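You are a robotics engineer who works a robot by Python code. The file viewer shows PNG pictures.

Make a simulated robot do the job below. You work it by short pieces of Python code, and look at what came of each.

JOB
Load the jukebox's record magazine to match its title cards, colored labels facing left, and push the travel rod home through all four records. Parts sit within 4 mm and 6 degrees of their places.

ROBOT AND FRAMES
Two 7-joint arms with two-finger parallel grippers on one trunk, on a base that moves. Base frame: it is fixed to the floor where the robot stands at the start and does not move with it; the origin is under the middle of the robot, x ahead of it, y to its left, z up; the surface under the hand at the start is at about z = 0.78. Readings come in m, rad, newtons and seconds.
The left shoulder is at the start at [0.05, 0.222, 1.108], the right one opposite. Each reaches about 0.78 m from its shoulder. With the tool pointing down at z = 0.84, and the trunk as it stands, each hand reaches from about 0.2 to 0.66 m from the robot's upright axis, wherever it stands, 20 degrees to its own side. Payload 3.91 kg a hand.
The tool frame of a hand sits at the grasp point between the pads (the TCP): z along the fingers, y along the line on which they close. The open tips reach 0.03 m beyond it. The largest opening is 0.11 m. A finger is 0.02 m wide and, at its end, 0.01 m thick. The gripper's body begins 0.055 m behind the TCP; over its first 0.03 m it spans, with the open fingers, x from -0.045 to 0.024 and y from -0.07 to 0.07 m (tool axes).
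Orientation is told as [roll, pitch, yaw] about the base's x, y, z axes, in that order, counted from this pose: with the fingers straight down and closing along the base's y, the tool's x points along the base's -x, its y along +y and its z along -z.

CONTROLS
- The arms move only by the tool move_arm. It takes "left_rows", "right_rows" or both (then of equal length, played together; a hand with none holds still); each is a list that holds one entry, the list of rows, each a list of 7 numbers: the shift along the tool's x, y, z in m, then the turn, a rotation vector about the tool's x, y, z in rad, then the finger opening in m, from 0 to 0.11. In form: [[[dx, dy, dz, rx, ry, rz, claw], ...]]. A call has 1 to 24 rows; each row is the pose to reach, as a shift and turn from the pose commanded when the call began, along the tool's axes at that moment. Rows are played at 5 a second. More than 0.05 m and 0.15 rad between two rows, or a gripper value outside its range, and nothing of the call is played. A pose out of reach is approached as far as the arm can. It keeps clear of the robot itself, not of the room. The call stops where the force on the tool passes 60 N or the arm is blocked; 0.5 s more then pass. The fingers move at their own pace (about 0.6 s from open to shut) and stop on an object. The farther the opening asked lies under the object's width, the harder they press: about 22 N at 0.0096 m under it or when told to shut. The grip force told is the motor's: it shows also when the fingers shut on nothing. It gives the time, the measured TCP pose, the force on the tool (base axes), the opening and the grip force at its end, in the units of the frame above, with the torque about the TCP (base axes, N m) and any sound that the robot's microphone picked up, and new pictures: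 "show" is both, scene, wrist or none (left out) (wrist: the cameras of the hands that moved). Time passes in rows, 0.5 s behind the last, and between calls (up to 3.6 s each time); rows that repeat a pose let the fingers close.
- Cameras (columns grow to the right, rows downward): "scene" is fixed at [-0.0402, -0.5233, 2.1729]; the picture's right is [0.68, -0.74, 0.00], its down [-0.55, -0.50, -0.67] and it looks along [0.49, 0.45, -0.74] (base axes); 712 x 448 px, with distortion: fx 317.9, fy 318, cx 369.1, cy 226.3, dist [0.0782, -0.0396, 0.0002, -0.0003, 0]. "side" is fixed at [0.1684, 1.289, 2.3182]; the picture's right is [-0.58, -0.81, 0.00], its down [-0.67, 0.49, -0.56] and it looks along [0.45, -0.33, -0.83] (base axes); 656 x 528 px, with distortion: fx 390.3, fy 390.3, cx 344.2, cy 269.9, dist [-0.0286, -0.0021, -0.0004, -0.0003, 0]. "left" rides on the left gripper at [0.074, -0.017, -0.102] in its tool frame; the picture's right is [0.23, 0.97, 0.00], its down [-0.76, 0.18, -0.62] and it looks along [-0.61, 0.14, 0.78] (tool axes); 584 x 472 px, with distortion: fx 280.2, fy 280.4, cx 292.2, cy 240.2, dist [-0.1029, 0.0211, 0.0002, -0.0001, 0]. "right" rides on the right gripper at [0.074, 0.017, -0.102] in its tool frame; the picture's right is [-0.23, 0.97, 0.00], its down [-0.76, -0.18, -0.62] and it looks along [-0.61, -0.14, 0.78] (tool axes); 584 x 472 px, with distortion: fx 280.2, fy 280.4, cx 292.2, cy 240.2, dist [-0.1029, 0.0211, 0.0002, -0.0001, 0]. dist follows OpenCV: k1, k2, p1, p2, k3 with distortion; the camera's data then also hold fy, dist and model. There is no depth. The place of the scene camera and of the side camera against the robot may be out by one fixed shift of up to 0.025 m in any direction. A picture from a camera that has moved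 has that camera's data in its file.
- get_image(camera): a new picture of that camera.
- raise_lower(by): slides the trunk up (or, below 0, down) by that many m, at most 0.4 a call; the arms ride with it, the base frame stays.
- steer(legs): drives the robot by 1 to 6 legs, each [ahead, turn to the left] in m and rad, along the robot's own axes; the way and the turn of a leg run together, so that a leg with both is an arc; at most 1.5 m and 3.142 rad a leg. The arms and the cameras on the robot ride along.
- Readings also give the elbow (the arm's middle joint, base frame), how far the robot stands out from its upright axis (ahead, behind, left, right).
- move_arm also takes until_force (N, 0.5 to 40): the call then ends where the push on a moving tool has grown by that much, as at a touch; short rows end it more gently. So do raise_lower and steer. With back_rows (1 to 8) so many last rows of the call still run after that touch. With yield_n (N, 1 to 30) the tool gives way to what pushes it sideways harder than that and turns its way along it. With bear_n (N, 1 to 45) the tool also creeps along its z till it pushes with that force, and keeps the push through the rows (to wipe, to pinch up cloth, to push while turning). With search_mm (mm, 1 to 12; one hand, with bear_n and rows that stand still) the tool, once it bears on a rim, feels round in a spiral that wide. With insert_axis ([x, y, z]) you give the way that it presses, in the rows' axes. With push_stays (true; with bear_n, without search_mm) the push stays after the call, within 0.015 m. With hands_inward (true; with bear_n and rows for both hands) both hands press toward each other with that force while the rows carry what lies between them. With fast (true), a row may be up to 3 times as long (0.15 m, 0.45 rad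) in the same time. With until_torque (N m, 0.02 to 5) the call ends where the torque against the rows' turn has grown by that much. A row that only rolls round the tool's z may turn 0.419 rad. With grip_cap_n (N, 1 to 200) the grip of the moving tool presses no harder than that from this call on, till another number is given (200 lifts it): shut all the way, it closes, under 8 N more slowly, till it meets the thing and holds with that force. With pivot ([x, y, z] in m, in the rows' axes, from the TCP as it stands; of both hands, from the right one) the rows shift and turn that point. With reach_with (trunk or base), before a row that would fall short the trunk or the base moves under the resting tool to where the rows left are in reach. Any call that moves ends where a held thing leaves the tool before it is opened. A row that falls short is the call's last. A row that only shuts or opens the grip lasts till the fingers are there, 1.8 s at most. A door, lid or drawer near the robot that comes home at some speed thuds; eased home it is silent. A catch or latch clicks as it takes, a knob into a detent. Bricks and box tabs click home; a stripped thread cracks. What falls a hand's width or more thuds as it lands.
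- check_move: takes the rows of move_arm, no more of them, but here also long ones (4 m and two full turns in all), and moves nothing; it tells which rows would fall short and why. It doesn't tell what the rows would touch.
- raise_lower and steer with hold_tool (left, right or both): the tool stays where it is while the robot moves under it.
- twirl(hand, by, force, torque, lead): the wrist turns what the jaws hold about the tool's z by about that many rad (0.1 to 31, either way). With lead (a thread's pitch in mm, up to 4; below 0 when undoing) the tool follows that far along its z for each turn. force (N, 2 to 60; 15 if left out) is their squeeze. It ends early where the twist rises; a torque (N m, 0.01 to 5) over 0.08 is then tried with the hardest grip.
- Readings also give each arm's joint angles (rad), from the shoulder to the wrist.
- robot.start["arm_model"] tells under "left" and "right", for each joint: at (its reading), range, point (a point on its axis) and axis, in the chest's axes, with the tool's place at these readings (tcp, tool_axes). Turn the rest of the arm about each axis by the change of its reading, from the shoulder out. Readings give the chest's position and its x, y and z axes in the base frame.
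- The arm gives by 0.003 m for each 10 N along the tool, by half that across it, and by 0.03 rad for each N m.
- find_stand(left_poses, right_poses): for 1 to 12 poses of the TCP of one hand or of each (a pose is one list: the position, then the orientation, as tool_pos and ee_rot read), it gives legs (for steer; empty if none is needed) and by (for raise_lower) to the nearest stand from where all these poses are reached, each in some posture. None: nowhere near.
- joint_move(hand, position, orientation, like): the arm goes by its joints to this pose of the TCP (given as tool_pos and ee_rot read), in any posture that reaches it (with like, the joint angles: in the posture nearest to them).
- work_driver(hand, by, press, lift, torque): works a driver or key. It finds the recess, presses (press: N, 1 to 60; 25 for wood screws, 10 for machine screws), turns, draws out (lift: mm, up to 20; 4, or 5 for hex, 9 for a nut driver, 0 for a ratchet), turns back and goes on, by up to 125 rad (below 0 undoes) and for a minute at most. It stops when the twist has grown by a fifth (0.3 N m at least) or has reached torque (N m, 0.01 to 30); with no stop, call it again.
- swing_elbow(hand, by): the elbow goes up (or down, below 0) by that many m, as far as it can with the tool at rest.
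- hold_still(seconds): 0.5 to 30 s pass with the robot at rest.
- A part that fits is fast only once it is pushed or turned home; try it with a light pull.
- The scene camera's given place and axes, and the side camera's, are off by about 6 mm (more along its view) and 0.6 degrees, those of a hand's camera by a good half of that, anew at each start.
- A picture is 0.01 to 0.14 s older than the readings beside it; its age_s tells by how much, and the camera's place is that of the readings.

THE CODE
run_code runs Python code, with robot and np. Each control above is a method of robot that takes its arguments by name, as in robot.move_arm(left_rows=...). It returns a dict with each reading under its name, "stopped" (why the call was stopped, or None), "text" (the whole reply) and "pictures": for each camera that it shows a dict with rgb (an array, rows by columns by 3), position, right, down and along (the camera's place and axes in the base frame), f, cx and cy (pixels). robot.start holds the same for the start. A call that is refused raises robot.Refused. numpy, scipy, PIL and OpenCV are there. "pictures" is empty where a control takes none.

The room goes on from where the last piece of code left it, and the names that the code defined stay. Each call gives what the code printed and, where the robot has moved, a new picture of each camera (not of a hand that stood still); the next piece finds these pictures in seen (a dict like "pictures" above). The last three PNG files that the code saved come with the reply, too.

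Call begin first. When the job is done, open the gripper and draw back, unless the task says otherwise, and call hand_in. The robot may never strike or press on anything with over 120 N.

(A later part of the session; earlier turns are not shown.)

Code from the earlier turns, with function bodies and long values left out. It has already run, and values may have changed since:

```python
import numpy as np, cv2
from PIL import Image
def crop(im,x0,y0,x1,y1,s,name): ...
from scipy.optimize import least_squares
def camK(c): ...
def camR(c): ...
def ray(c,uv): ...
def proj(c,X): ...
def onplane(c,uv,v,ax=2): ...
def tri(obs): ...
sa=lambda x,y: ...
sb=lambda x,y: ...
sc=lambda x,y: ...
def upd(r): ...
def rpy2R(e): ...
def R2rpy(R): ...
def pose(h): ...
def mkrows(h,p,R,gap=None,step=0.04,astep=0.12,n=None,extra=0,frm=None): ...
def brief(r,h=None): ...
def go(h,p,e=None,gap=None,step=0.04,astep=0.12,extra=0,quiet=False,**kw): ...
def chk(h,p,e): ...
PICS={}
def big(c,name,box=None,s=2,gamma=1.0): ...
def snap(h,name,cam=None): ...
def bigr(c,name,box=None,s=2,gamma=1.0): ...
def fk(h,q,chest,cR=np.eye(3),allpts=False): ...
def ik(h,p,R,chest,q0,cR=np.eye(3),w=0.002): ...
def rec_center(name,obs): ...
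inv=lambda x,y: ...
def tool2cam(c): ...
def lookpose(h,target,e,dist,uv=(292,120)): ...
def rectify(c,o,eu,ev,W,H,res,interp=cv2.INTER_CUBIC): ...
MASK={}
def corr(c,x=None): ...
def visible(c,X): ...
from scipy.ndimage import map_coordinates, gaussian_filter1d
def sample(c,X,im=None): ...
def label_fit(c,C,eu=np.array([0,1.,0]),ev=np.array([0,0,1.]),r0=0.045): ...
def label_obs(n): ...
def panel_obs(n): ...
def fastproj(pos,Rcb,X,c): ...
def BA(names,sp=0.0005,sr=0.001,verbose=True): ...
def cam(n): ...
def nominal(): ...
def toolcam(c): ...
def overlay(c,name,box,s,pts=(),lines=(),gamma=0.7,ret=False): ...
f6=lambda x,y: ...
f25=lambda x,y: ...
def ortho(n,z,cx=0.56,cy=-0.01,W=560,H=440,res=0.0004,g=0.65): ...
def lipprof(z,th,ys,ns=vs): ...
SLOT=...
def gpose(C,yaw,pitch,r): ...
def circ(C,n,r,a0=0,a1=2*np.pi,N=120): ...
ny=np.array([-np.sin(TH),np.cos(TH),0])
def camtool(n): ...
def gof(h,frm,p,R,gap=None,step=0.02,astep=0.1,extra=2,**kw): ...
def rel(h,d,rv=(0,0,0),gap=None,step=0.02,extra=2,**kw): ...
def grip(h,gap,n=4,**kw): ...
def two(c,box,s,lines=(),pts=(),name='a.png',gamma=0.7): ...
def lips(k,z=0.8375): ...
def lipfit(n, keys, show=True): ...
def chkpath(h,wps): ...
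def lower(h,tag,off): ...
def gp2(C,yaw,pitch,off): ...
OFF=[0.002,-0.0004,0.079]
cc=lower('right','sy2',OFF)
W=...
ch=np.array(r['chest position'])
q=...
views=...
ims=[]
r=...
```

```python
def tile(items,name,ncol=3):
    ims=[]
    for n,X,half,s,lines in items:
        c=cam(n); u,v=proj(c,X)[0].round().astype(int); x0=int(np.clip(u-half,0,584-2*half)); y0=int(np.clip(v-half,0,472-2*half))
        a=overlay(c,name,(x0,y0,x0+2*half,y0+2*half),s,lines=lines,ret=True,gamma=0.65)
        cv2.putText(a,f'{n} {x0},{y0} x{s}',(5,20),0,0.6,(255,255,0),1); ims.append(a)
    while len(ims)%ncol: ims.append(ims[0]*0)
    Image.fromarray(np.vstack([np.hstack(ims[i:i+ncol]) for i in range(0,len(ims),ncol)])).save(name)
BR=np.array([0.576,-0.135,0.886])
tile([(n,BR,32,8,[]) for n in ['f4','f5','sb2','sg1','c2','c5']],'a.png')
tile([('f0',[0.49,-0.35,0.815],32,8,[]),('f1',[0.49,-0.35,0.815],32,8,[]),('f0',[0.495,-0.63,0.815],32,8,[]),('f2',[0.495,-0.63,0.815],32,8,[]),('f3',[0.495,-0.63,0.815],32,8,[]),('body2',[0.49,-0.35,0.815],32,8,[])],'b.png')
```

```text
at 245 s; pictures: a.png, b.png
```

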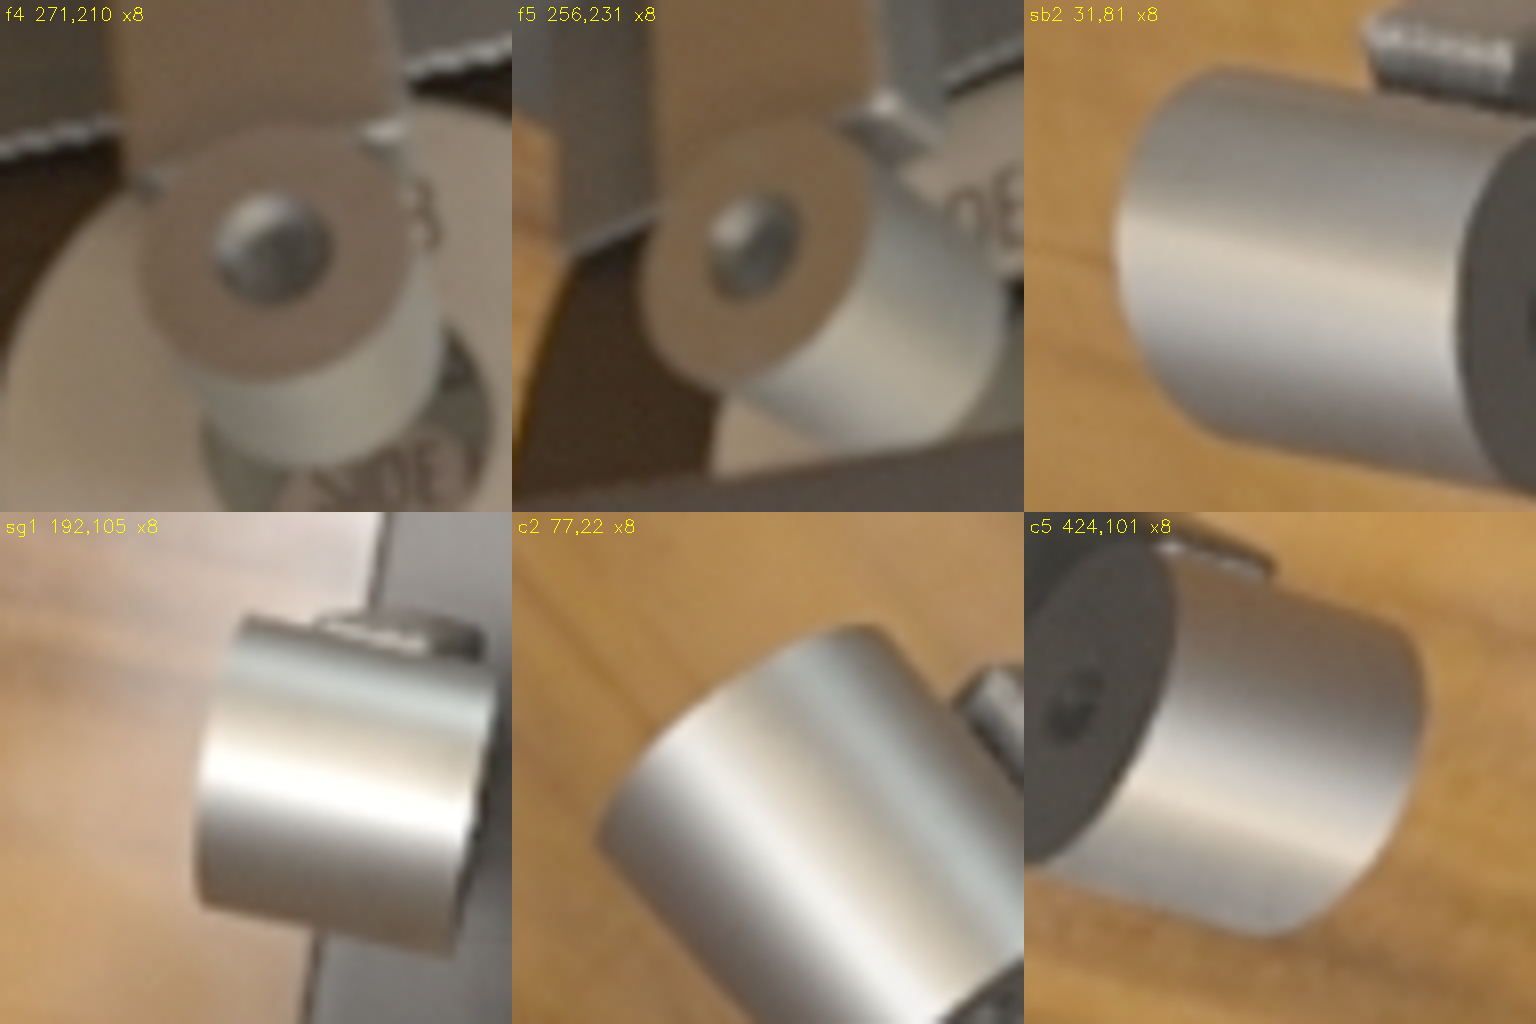

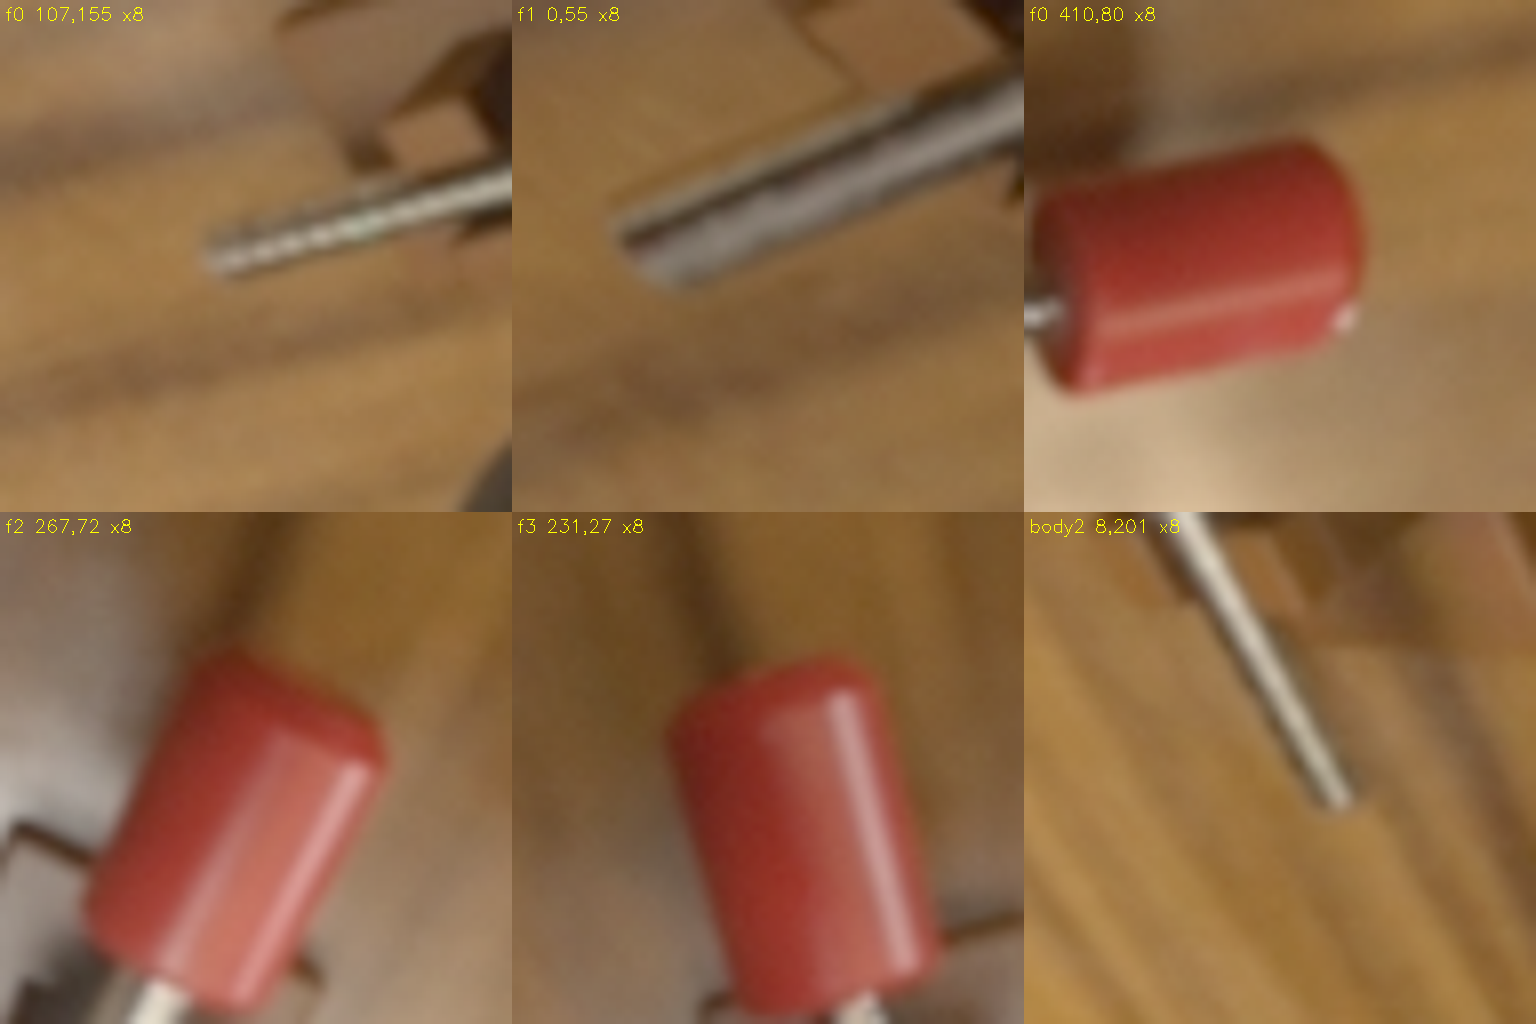

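```python
def cyl_pts(x,ax):
    c=x[:3];r=x[3];Lh=x[4]/2
    return np.r_[circ(c-ax*Lh,ax,r,N=49)[:-1],circ(c+ax*Lh,ax,r,N=49)[:-1]]
def edge_pts(c,P3,w=3.0,N=60):
    uv=proj(c,P3); H=cv2.convexHull(uv.astype(np.float32))[:,0].astype(float); H=np.r_[H,H[:1]]
    s=np.r_[0,np.cumsum(np.linalg.norm(np.diff(H,axis=0),axis=1))]; t=np.linspace(0,s[-1],N,endpoint=False)
    f=lambda t:np.c_[np.interp(t%s[-1],s,H[:,0]),np.interp(t%s[-1],s,H[:,1])]
    Q=f(t);T=f(t+0.7)-f(t-0.7);T/=np.linalg.norm(T,axis=1)[:,None];Nn=np.c_[T[:,1],-T[:,0]]
    Nn*=np.sign(((Q-uv.mean(0))*Nn).sum(1))[:,None]
    im=cv2.cvtColor(np.asarray(c['rgb']),cv2.COLOR_RGB2LAB).astype(float)*[0.5,1.5,1.5]
    d=np.linspace(-w-1,w+1,int(8*(w+1))+1); X=Q[:,None]+Nn[:,None]*d[None,:,None]
    I=np.stack([map_coordinates(im[...,k],[X[...,1],X[...,0]],order=1,mode='nearest') for k in range(3)],-1)
    g=np.linalg.norm(np.gradient(gaussian_filter1d(I,2.5,axis=1),axis=1),axis=2)[:,4:-4]; d=d[4:-4]; j=g.argmax(1)
    E=Q+Nn*d[j][:,None]; ii=np.clip(E.round().astype(int),0,[583,471])
    ok=(g.max(1)>1.2)&(j>0)&(j<len(d)-1)&(MASK[c['hand']][ii[:,1],ii[:,0]]>0)&(E>2).all(1)&(E<[581,469]).all(1)
    return E[ok],Nn[ok]
def cylfit(names,x,ax,ws=(5,3,2),fixed=None):
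    cs=[cam(n) for n in names]; x=np.array(x,float)
    for w in ws:
        E=[edge_pts(c,cyl_pts(x,ax),w) for c in cs]
        def f(x,split=False):
            P3=cyl_pts(x,ax); o=[(proj(c,P3)@Nn.T).max(0)-(e*Nn).sum(1) for c,(e,Nn) in zip(cs,E)]
            if split: return o
            return np.concatenate(o+([(x[3:]-fixed)*1e5] if fixed is not None else []))
        x=least_squares(f,x,loss='cauchy',f_scale=0.5,x_scale=0.001).x
    print(x,[(n,len(o),round(float(np.median(np.abs(o))),2)) for n,o in zip(names,f(x,True)) if len(o)]); return x
f8=lambda x0,y0,x,y:(x0+(x+.5)/8-.5,y0+(y+.5)/8-.5)
print('hole',tri([(cam('f4'),f8(271,210,273,249)),(cam('f5'),f8(256,231,754-512,246))]))
vsR=['m1','c0','c2','c5','sb1','sb2','sb4','sg1','sg4','e6','e9','sr1','sr4','f4','f5']
xr=cylfit(vsR,[0.576,-0.126,0.886,0.015,0.025],ny)
xl=cylfit(['m1','c0','c4','c5','d0','sb1','sb2','sb4','sg1','sg4','e3','e7','sr1','sr4','sy1','closedL'],[0.5715,0.111,0.886,0.015,0.02],ny)
def cyll(x,ax): return [circ(x[:3]-ax*x[4]/2,ax,x[3]),circ(x[:3]+ax*x[4]/2,ax,x[3])]
tile([(n,xr[:3],40,6,cyll(xr,ny)+[circ(xr[:3]-ny*xr[4]/2,ny,0.006)]) for n in ['f4','f5','sb2','sg1','c2','c5']]+[(n,xl[:3],40,6,cyll(xl,ny)) for n in ['c0','c5','d0']],'a.png')
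ax=np.array([-0.02,1,0]);ax=ax/np.linalg.norm(ax)
xk=cylfit(['f0','f2','f3'],[0.495,-0.632,0.818,0.011,0.032],ax)
print('tip',tri([(cam('f0'),f8(107,155,208,254)),(cam('f1'),f8(0,55,640-512,258)),(cam('body2'),f8(8,201,1340-1024,800-512))]))
```

```text
hole (array([ 0.5738, -0.141 ,  0.8879]), [0.0001, 0.0001])
[ 0.5755 -0.1244  0.8864  0.0149  0.026 ] [('m1', 52, 0.75), ('c0', 24, 0.13), ('c2', 53, 0.25), ('c5', 44, 0.38), ('sb1', 51, 0.46), ('sb2', 51, 0.25), ('sb4', 44, 0.77), ('sg1', 42, 0.61), ('sg4', 53, 0.26), ('e6', 34, 0.28), ('e9', 20, 0.47), ('sr1', 46, 0.64), ('sr4', 44, 0.75), ('f4', 18, 0.97), ('f5', 22, 0.3)]
[0.5717 0.1107 0.887  0.0149 0.0191] [('m1', 35, 0.26), ('c0', 53, 0.26), ('c4', 32, 0.25), ('c5', 48, 0.5), ('d0', 59, 0.26), ('sb1', 51, 0.24), ('sb2', 39, 0.26), ('sb4', 49, 1.02), ('sg1', 58, 0.37), ('sg4', 59, 0.25), ('e3', 58, 0.5), ('e7', 57, 0.25), ('sr1', 52, 0.76), ('sr4', 51, 0.26), ('sy1', 53, 0.26), ('closedL', 46, 0.5)]
[ 0.495  -0.6224  0.814   0.01    0.024 ] [('f0', 55, 0.5), ('f2', 51, 0.32), ('f3', 38, 0.32)]
tip (array([ 0.4904, -0.3408,  0.8103]), [0.0004, 0.0008, 0.001])
at 245 s; pictures: a.png
```

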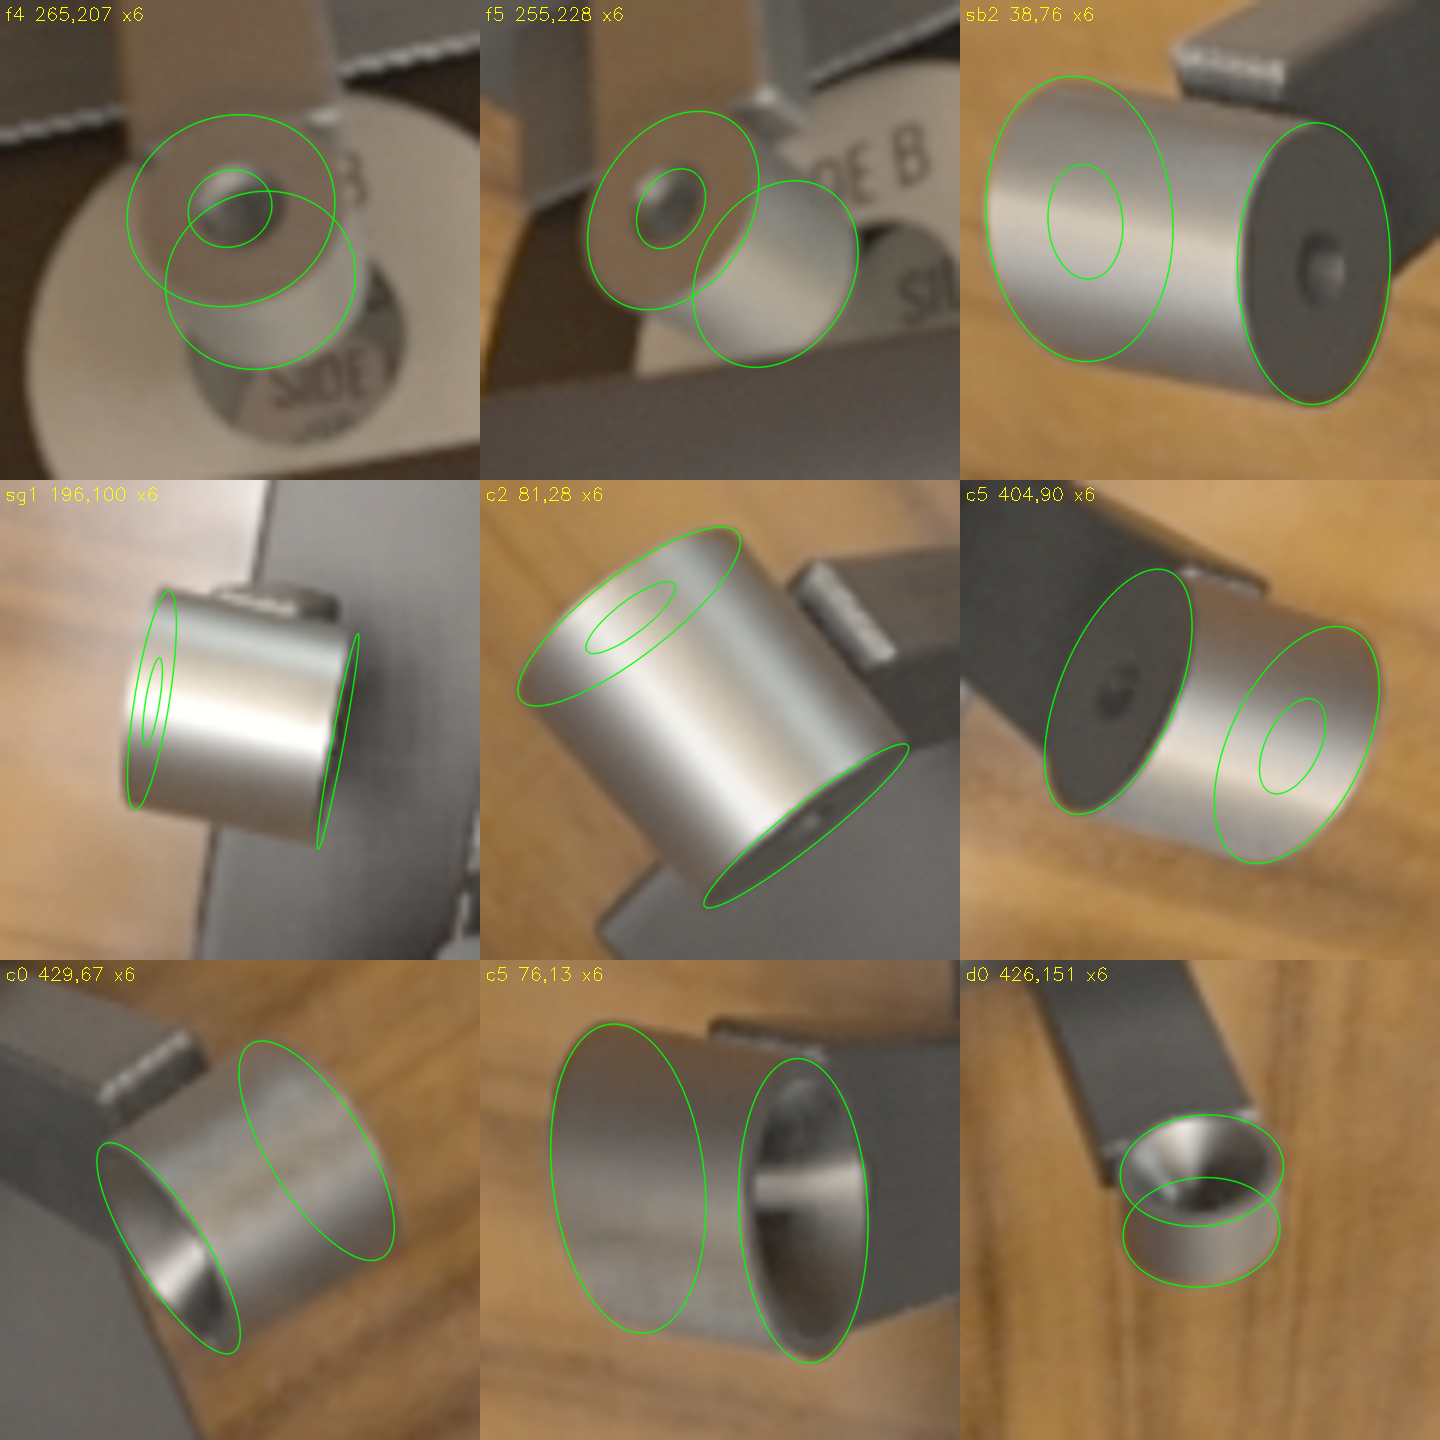

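```python
YAW=np.pi/2+0.0165
K=np.array([0.495,-0.6228,0.813])
go('right',[0.52,-0.32,0.97],[0,0,1.7],quiet=True)
go('right',[0.495,-0.60,0.93],[0,0,YAW],gap=0.05,quiet=True)
go('right',K+[0,0,0.06],[0,0,YAW],extra=3)
snap('right','k1')
xk1=cylfit(['k1'],[0.495,-0.6224,0.814,0.01,0.024],ax,fixed=np.array([0.01,0.024]))
xk2=cylfit(['f0','f2','f3','k1'],[0.495,-0.6224,0.814,0.01,0.024],ax)
print(camtool('k1')[0],R2rpy(camtool('k1')[1]))
two(cam('k1'),(200,30,380,290),4,lines=cyll(xk2,ax)+[np.linspace(xk2[:3],[0.4904,-0.3408,0.8115],20)])
```

```text
right pos [ 0.4956 -0.6207  0.8732] rpy [0.006 0.002 1.582] F [0.9, 0.1, -0.5] T [0.0, -0.02, 0.0] gap 0.0504 gf 0.0 q [1.742, 1.333, -2.133, 1.279, -1.414, 1.213, 1.463] elb [0.2298, -0.5786, 1.162]
   stopped: None | base [0.0981, -0.0687, -0.002] chest [0.0924, -0.0689, 1.1579] t 250.6 {}
[ 0.4926 -0.6278  0.8218  0.01    0.024 ] [('k1', 52, 0.24)]
[ 0.4938 -0.6232  0.8089  0.0108  0.0286] [('f0', 52, 0.25), ('f2', 55, 0.33), ('f3', 58, 0.46), ('k1', 60, 0.31)]
[ 0.4943 -0.6233  0.8725] [0.0075 0.0016 1.5841]
at 251 s; pictures: scene, right, side, a.png
```

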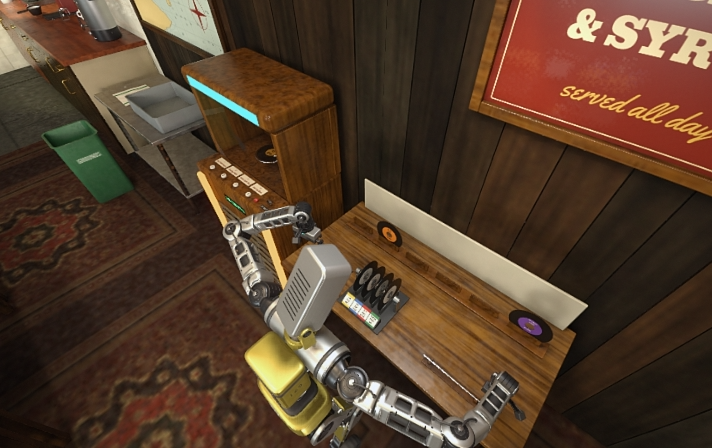

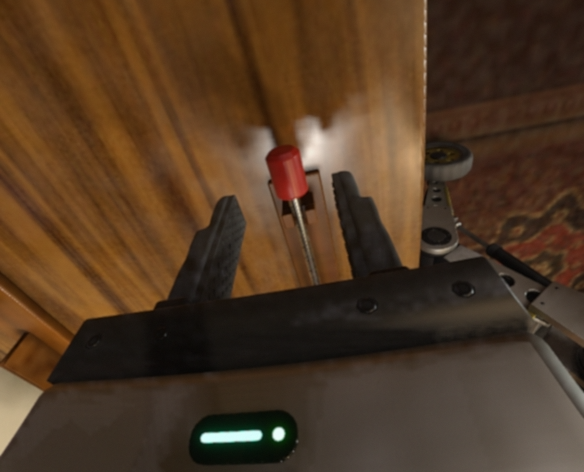

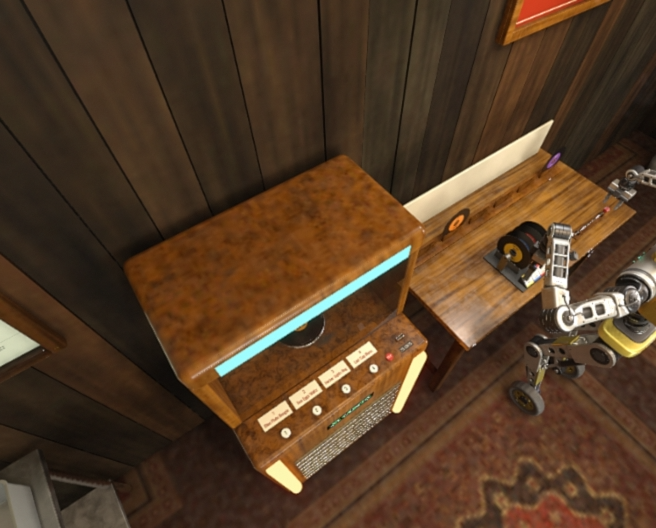

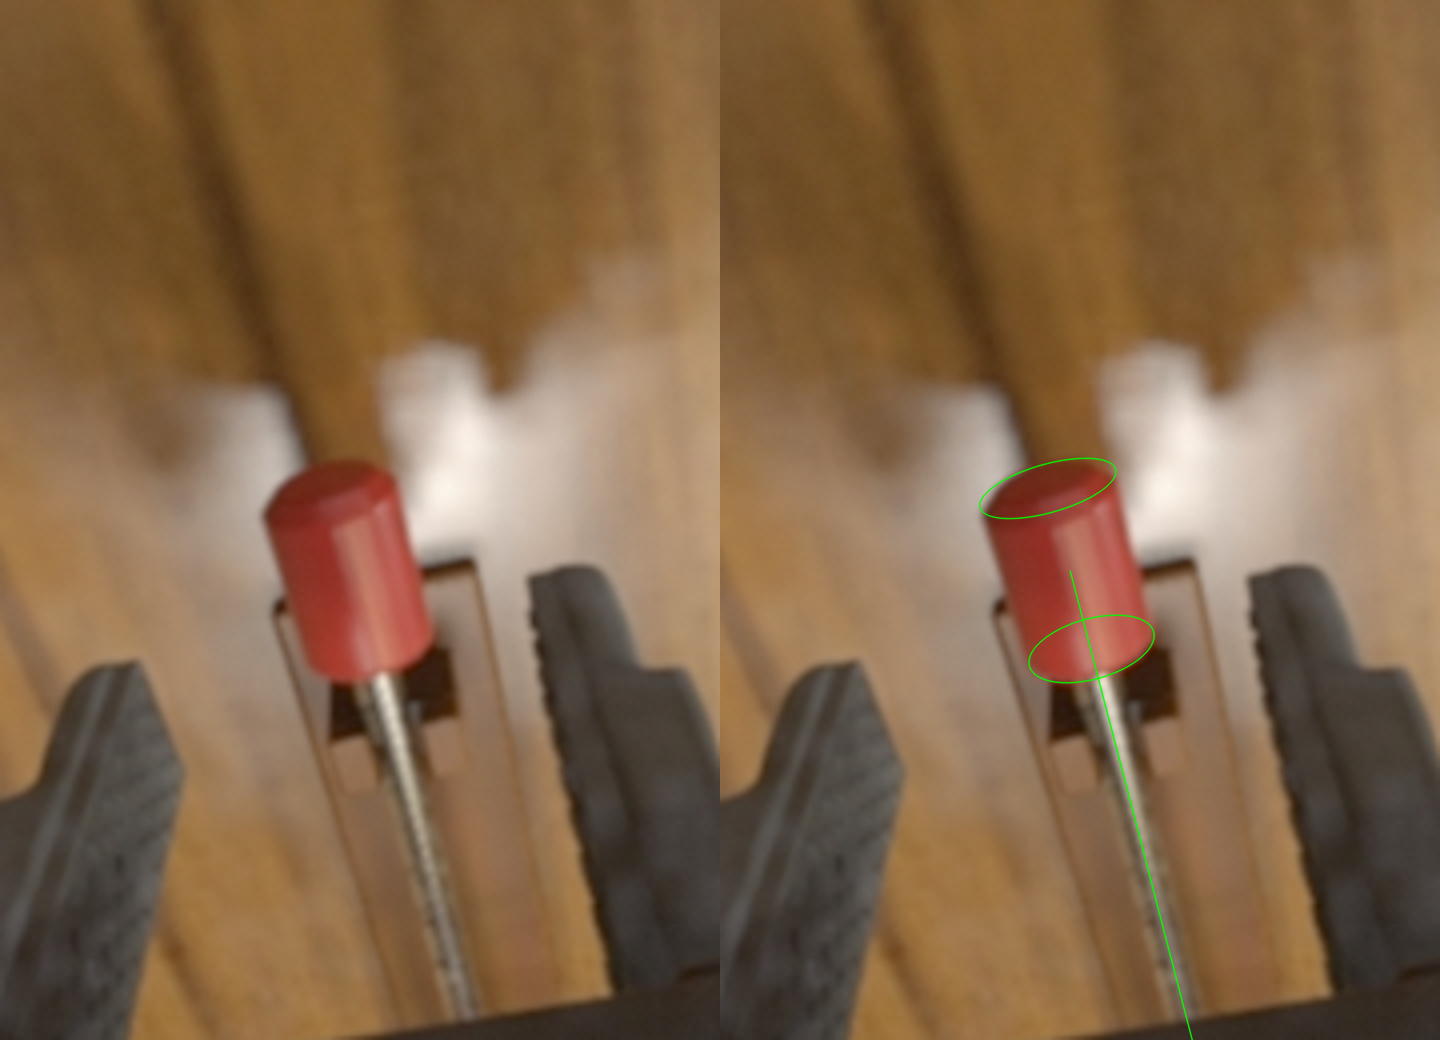

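```python
ims=[]
for n in ['f0','f2','f3','k1','body2','f1']:
    a=rectify(cam(n),np.array([0.492,-0.485,0.8095]),np.array([0,-1.,0]),np.array([-1.,0,0]),1400,160,0.00025); a=(255*(a/255.)**0.7).astype(np.uint8)
    for yy in range(0,1400,50):
        for v in (59.5,79.5,99.5): cv2.circle(a,(yy,int(v)),1,(0,255,0),-1)
    ims.append(a)
Image.fromarray(np.vstack(ims)).save('a.png')
```

```text
at 251 s; pictures: a.png
```

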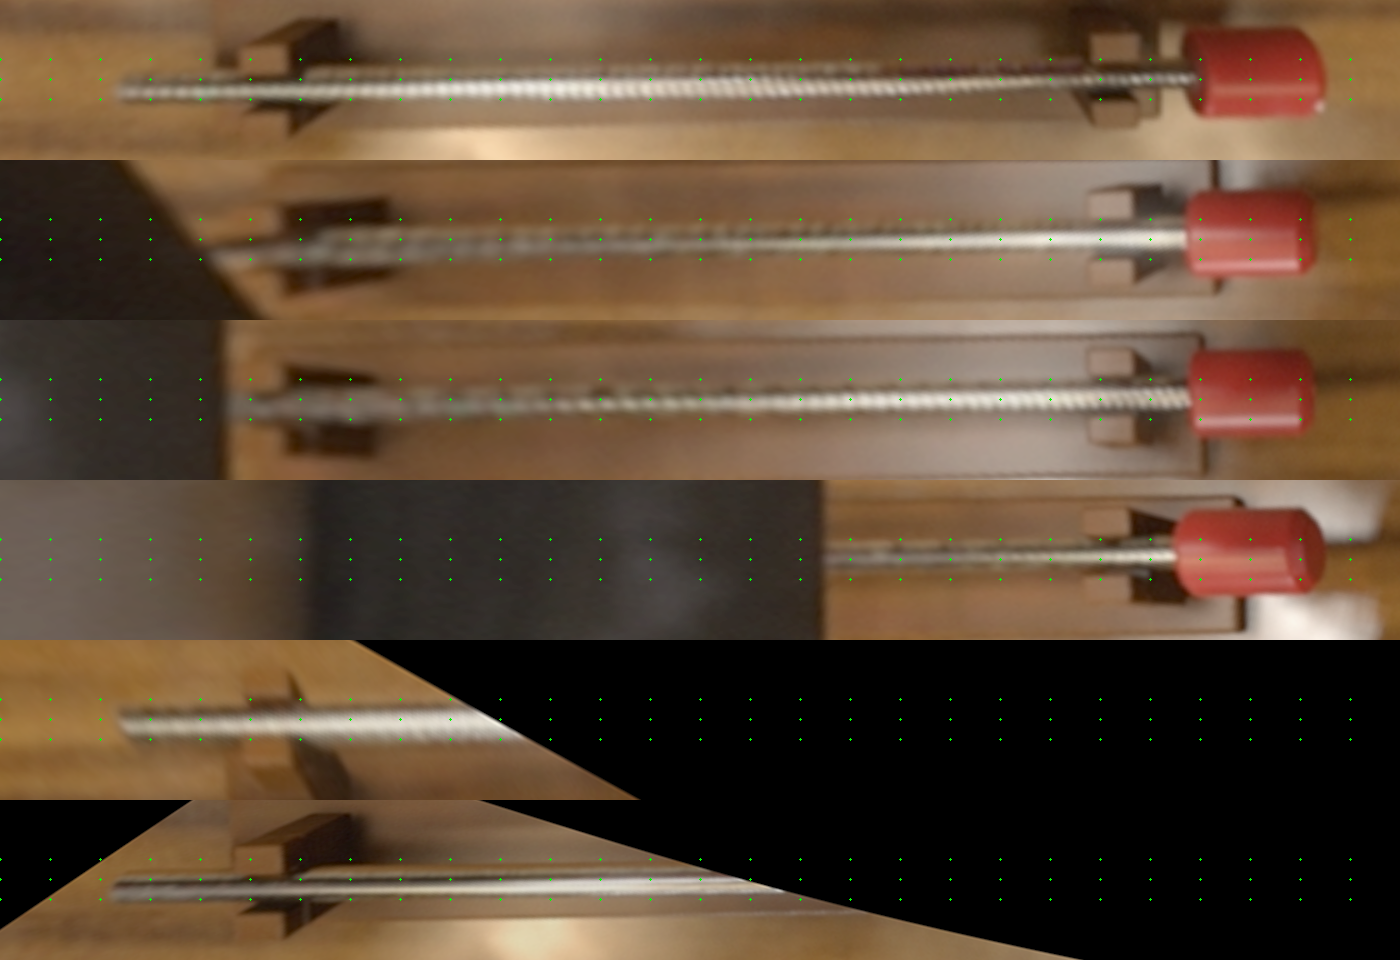

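```python
YAW=np.pi/2+0.014
r=gof('right',camtool('k1'),np.array([0.4938,-0.623,0.821]),rpy2R([0,0,YAW]),gap=0.04,step=0.01,until_force=4)
snap('right','k2'); print(camtool('k2')[0],R2rpy(camtool('k2')[1]))
PICS['k2t']=dict(toolcam(PICS['k2']))
tc=toolcam(PICS['k2'])
two(tc,(200,100,380,290),4,lines=cyll(np.array([0,0,0.012,0.011,0.03]),np.array([1.,0,0])))
```

```text
right pos [ 0.4945 -0.6215  0.8202] rpy [ 0.001 -0.003  1.584] F [-1.0, -0.1, -0.2] T [0.0, 0.0, 0.04] gap 0.0407 gf 0.1 q [1.585, 1.269, -2.143, 1.203, -1.34, 1.056, 1.428] elb [0.2455, -0.5723, 1.1514]
   stopped: None | base [0.0981, -0.0687, -0.002] chest [0.0924, -0.0689, 1.1579] t 253.2 {}
[ 0.4946 -0.622   0.8211] [ 0.0009 -0.0047  1.5842]
at 253 s; pictures: scene, right, side, a.png
```

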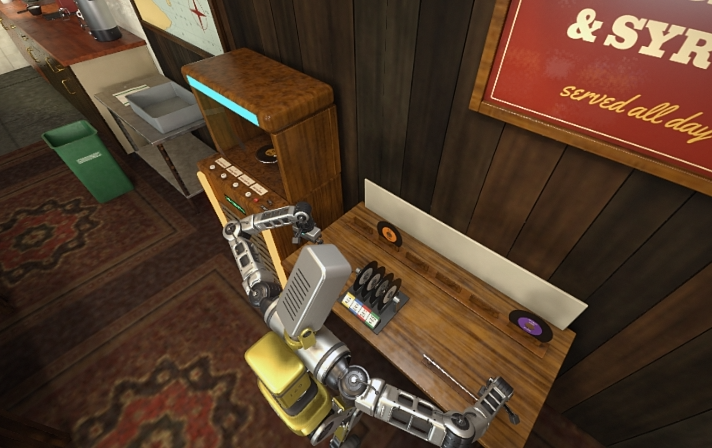

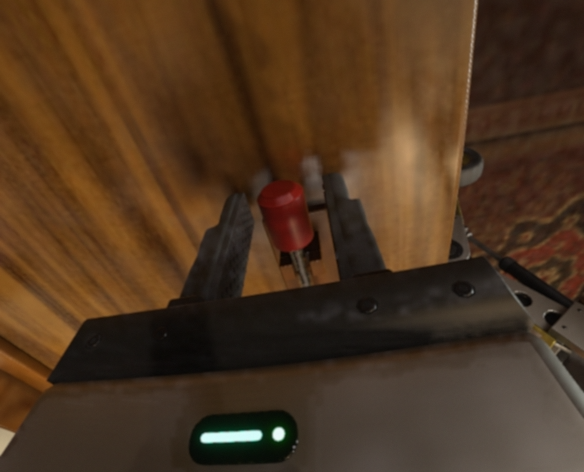

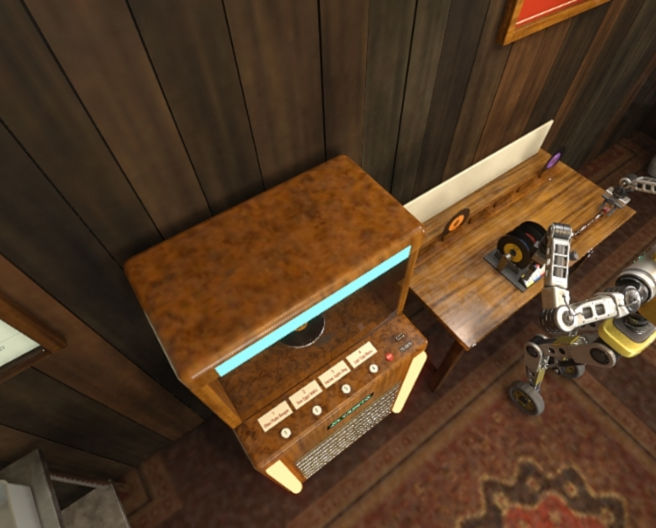

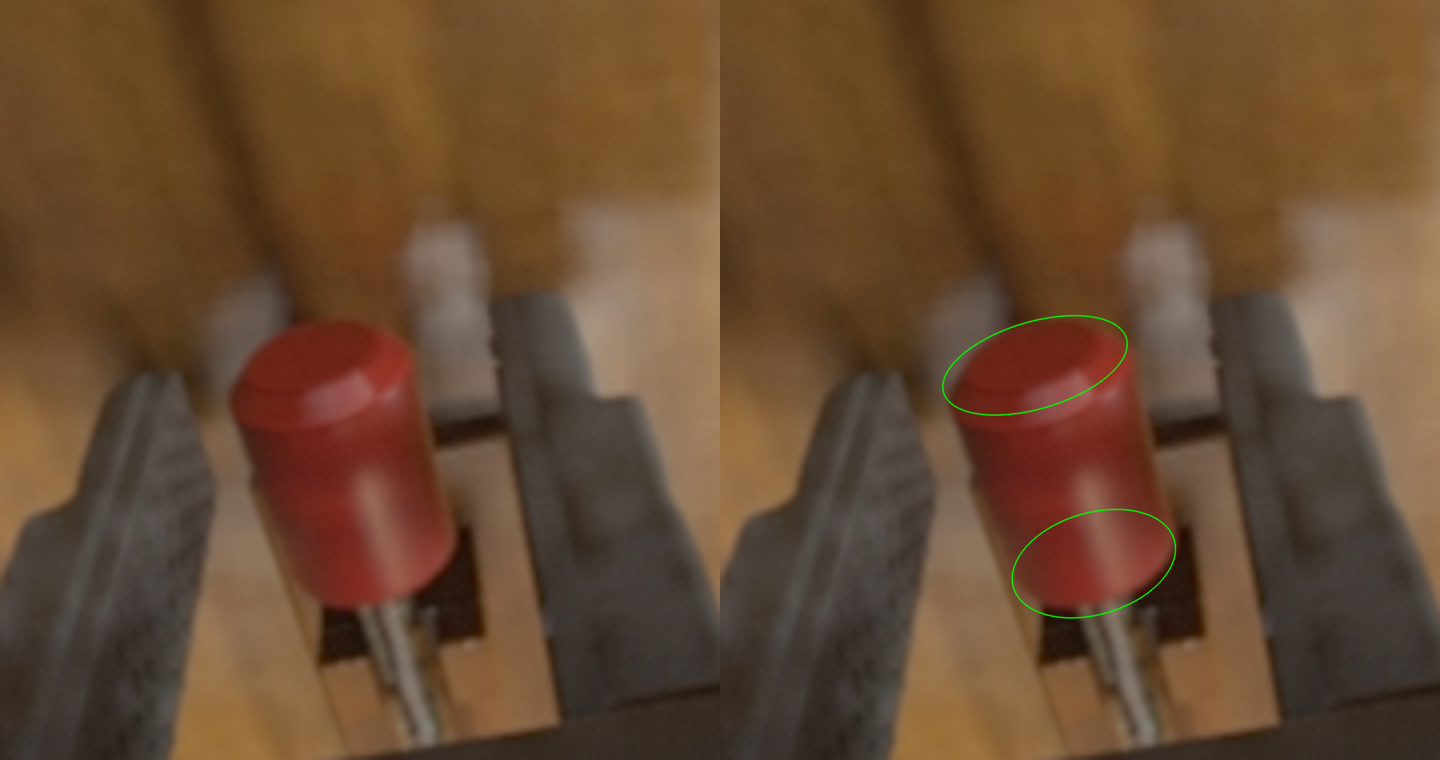

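```python
W=[([0.42,0.0,1.10],[0,-0.2,-0.3]),([0.42,-0.22,1.02],[0,-0.5,-0.6]),([0.42,-0.27,0.90],[0,-0.7,-0.6])]
t=chkpath('left',W); print(t)
if t.startswith('every'):
    for i,(p,e) in enumerate(W):
        r=go('left',p,e,quiet=i<2,extra=3 if i==2 else 0)
        if r['stopped']: break
snap('left','o0')
grip('right',0.028,n=2); r=grip('right',0.0,n=6)
snap('left','o1'); snap('right','k3')
r=rel('right',[0,0,0.015],step=0.005,until_force=6,extra=3)
snap('left','o2'); snap('right','k4')
T0=np.array([0.49,-0.3405,0.8098])
tile([(n,T0+[0,-0.02,0.005],60,4,[]) for n in ['o0','o1','o2']],'a.png')
```

```text
every row is in reach
left pos [ 0.4193 -0.2709  0.8995] rpy [-0.003 -0.7   -0.594] F [0.1, -0.7, -1.4] T [0.0, -0.01, 0.0] gap 0.1098 gf 0.1 q [1.632, -0.328, -1.986, 1.723, -2.351, 1.162, -1.365] elb [0.417, 0.0414, 1.166]
   stopped: None | base [0.0981, -0.0687, -0.002] chest [0.0924, -0.069, 1.1588] t 258.7 {}
right pos [ 0.4945 -0.6215  0.8204] rpy [ 0.    -0.002  1.589] F [0.4, -0.1, 0.4] T [0.01, 0.01, 0.01] gap 0.0283 gf 0.0 q [1.609, 1.265, -2.176, 1.203, -1.328, 1.049, 1.421] elb [0.2482, -0.5703, 1.1499]
   stopped: None | base [0.0981, -0.0687, -0.002] chest [0.0924, -0.069, 1.1588] t 259.5 {}
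right pos [ 0.4941 -0.6216  0.8202] rpy [ 0.    -0.002  1.589] F [-1.4, -0.6, -0.2] T [0.0, 0.02, 0.03] gap 0.0209 gf 22.3 q [1.609, 1.265, -2.176, 1.203, -1.328, 1.049, 1.419] elb [0.2482, -0.5703, 1.1499]
   stopped: None | base [0.0981, -0.0687, -0.002] chest [0.0923, -0.069, 1.1588] t 261.1 {}
right pos [ 0.4948 -0.6217  0.8378] rpy [ 0.    -0.001  1.587] F [-0.5, 0.5, -1.4] T [-0.08, -0.02, 0.02] gap 0.0209 gf 22.2 q [1.651, 1.288, -2.164, 1.23, -1.358, 1.094, 1.435] elb [0.2421, -0.5714, 1.1575]
   stopped: None | base [0.0981, -0.0687, -0.002] chest [0.0925, -0.0691, 1.1588] t 262.7 {}
at 263 s; pictures: scene, right, left, side, a.png
```

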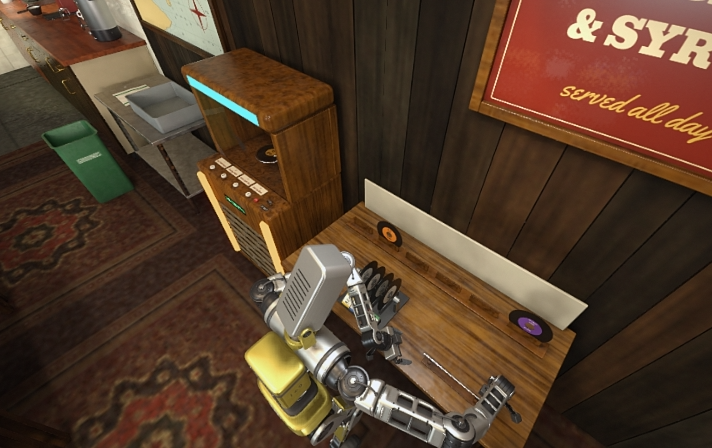

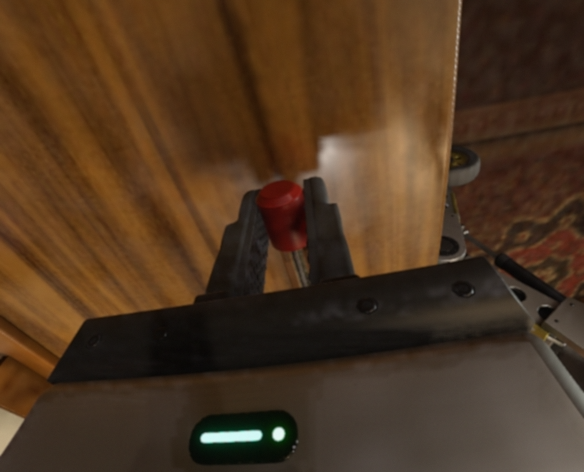

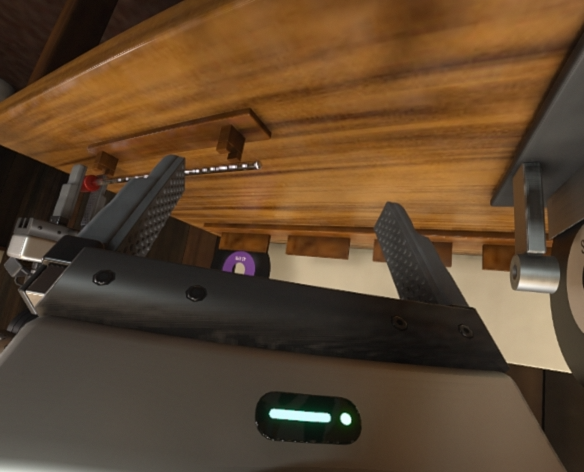

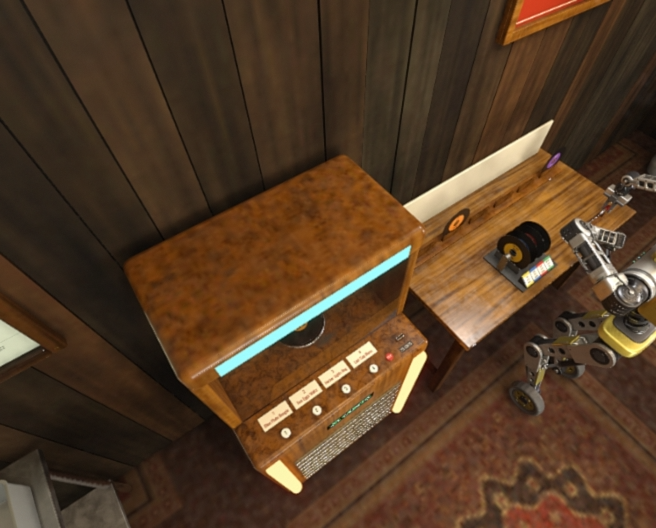

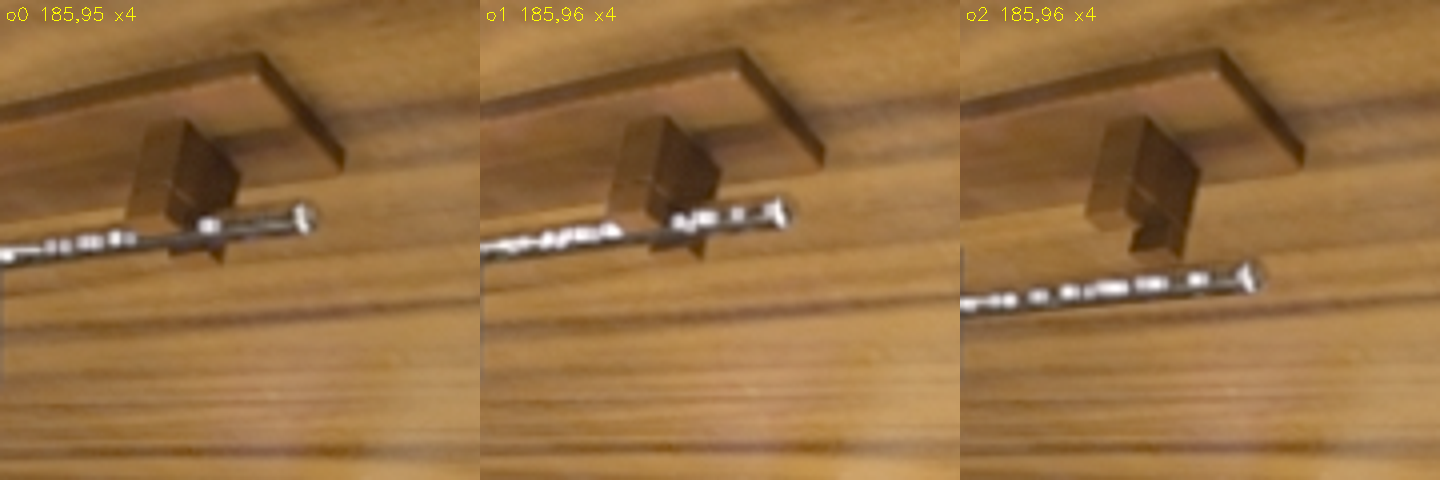

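```python
TIP=np.array([-0.2815,0,0.0115])
E=np.array([0.5757,-0.1374,0.8865])
Rr_=rpy2R([0,0,np.pi/2+0.0165])
p,_=pose('right')
go('right',[0.50,-0.622,0.88],Rr_,step=0.015,quiet=True)
go('right',E-ny*0.10-Rr_@TIP,Rr_,step=0.015,quiet=True)
go('right',E-ny*0.015-Rr_@TIP,Rr_,step=0.015,extra=3)
W=[([0.42,-0.20,0.90],[0,-0.85,-0.1])]
print(chkpath('left',W))
go('left',*W[0],extra=3,step=0.02)
snap('left','o3'); snap('right','k5')
def rodline(n_r):
    p,R=camtool(n_r); return [p+R@(TIP+[t,0,0]) for t in np.linspace(0,0.27,28)]
def axisline(): return [E+ny*t for t in np.linspace(-0.3,0.02,33)]
two(cam('o3'),(130,130,430,290),3,lines=cyll(xr,ny)+[np.array(axisline())],pts=[rodline('k5')[0]])
```

```text
right pos [ 0.5785 -0.4328  0.8974] rpy [ 0.    -0.002  1.589] F [0.1, -0.2, -0.8] T [-0.08, 0.04, 0.04] gap 0.0209 gf 22.5 q [1.766, 0.972, -2.093, 1.457, -1.412, 1.227, 1.981] elb [0.3265, -0.5275, 1.1836]
   stopped: None | base [0.0981, -0.0687, -0.002] chest [0.0926, -0.0692, 1.1565] t 268.6 {}
every row is in reach
left pos [ 0.4208 -0.1997  0.8987] rpy [-0.002 -0.855 -0.098] F [-0.5, -1.0, 0.4] T [-0.01, 0.01, 0.01] gap 0.1098 gf 0.0 q [1.59, -0.354, -2.032, 1.834, -2.389, 1.63, -0.88] elb [0.4172, 0.0326, 1.1546]
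   stopped: None | base [0.0981, -0.0687, -0.002] chest [0.0926, -0.0692, 1.1565] t 270.3 {}
at 270 s; pictures: scene, right, left, side, a.png
```

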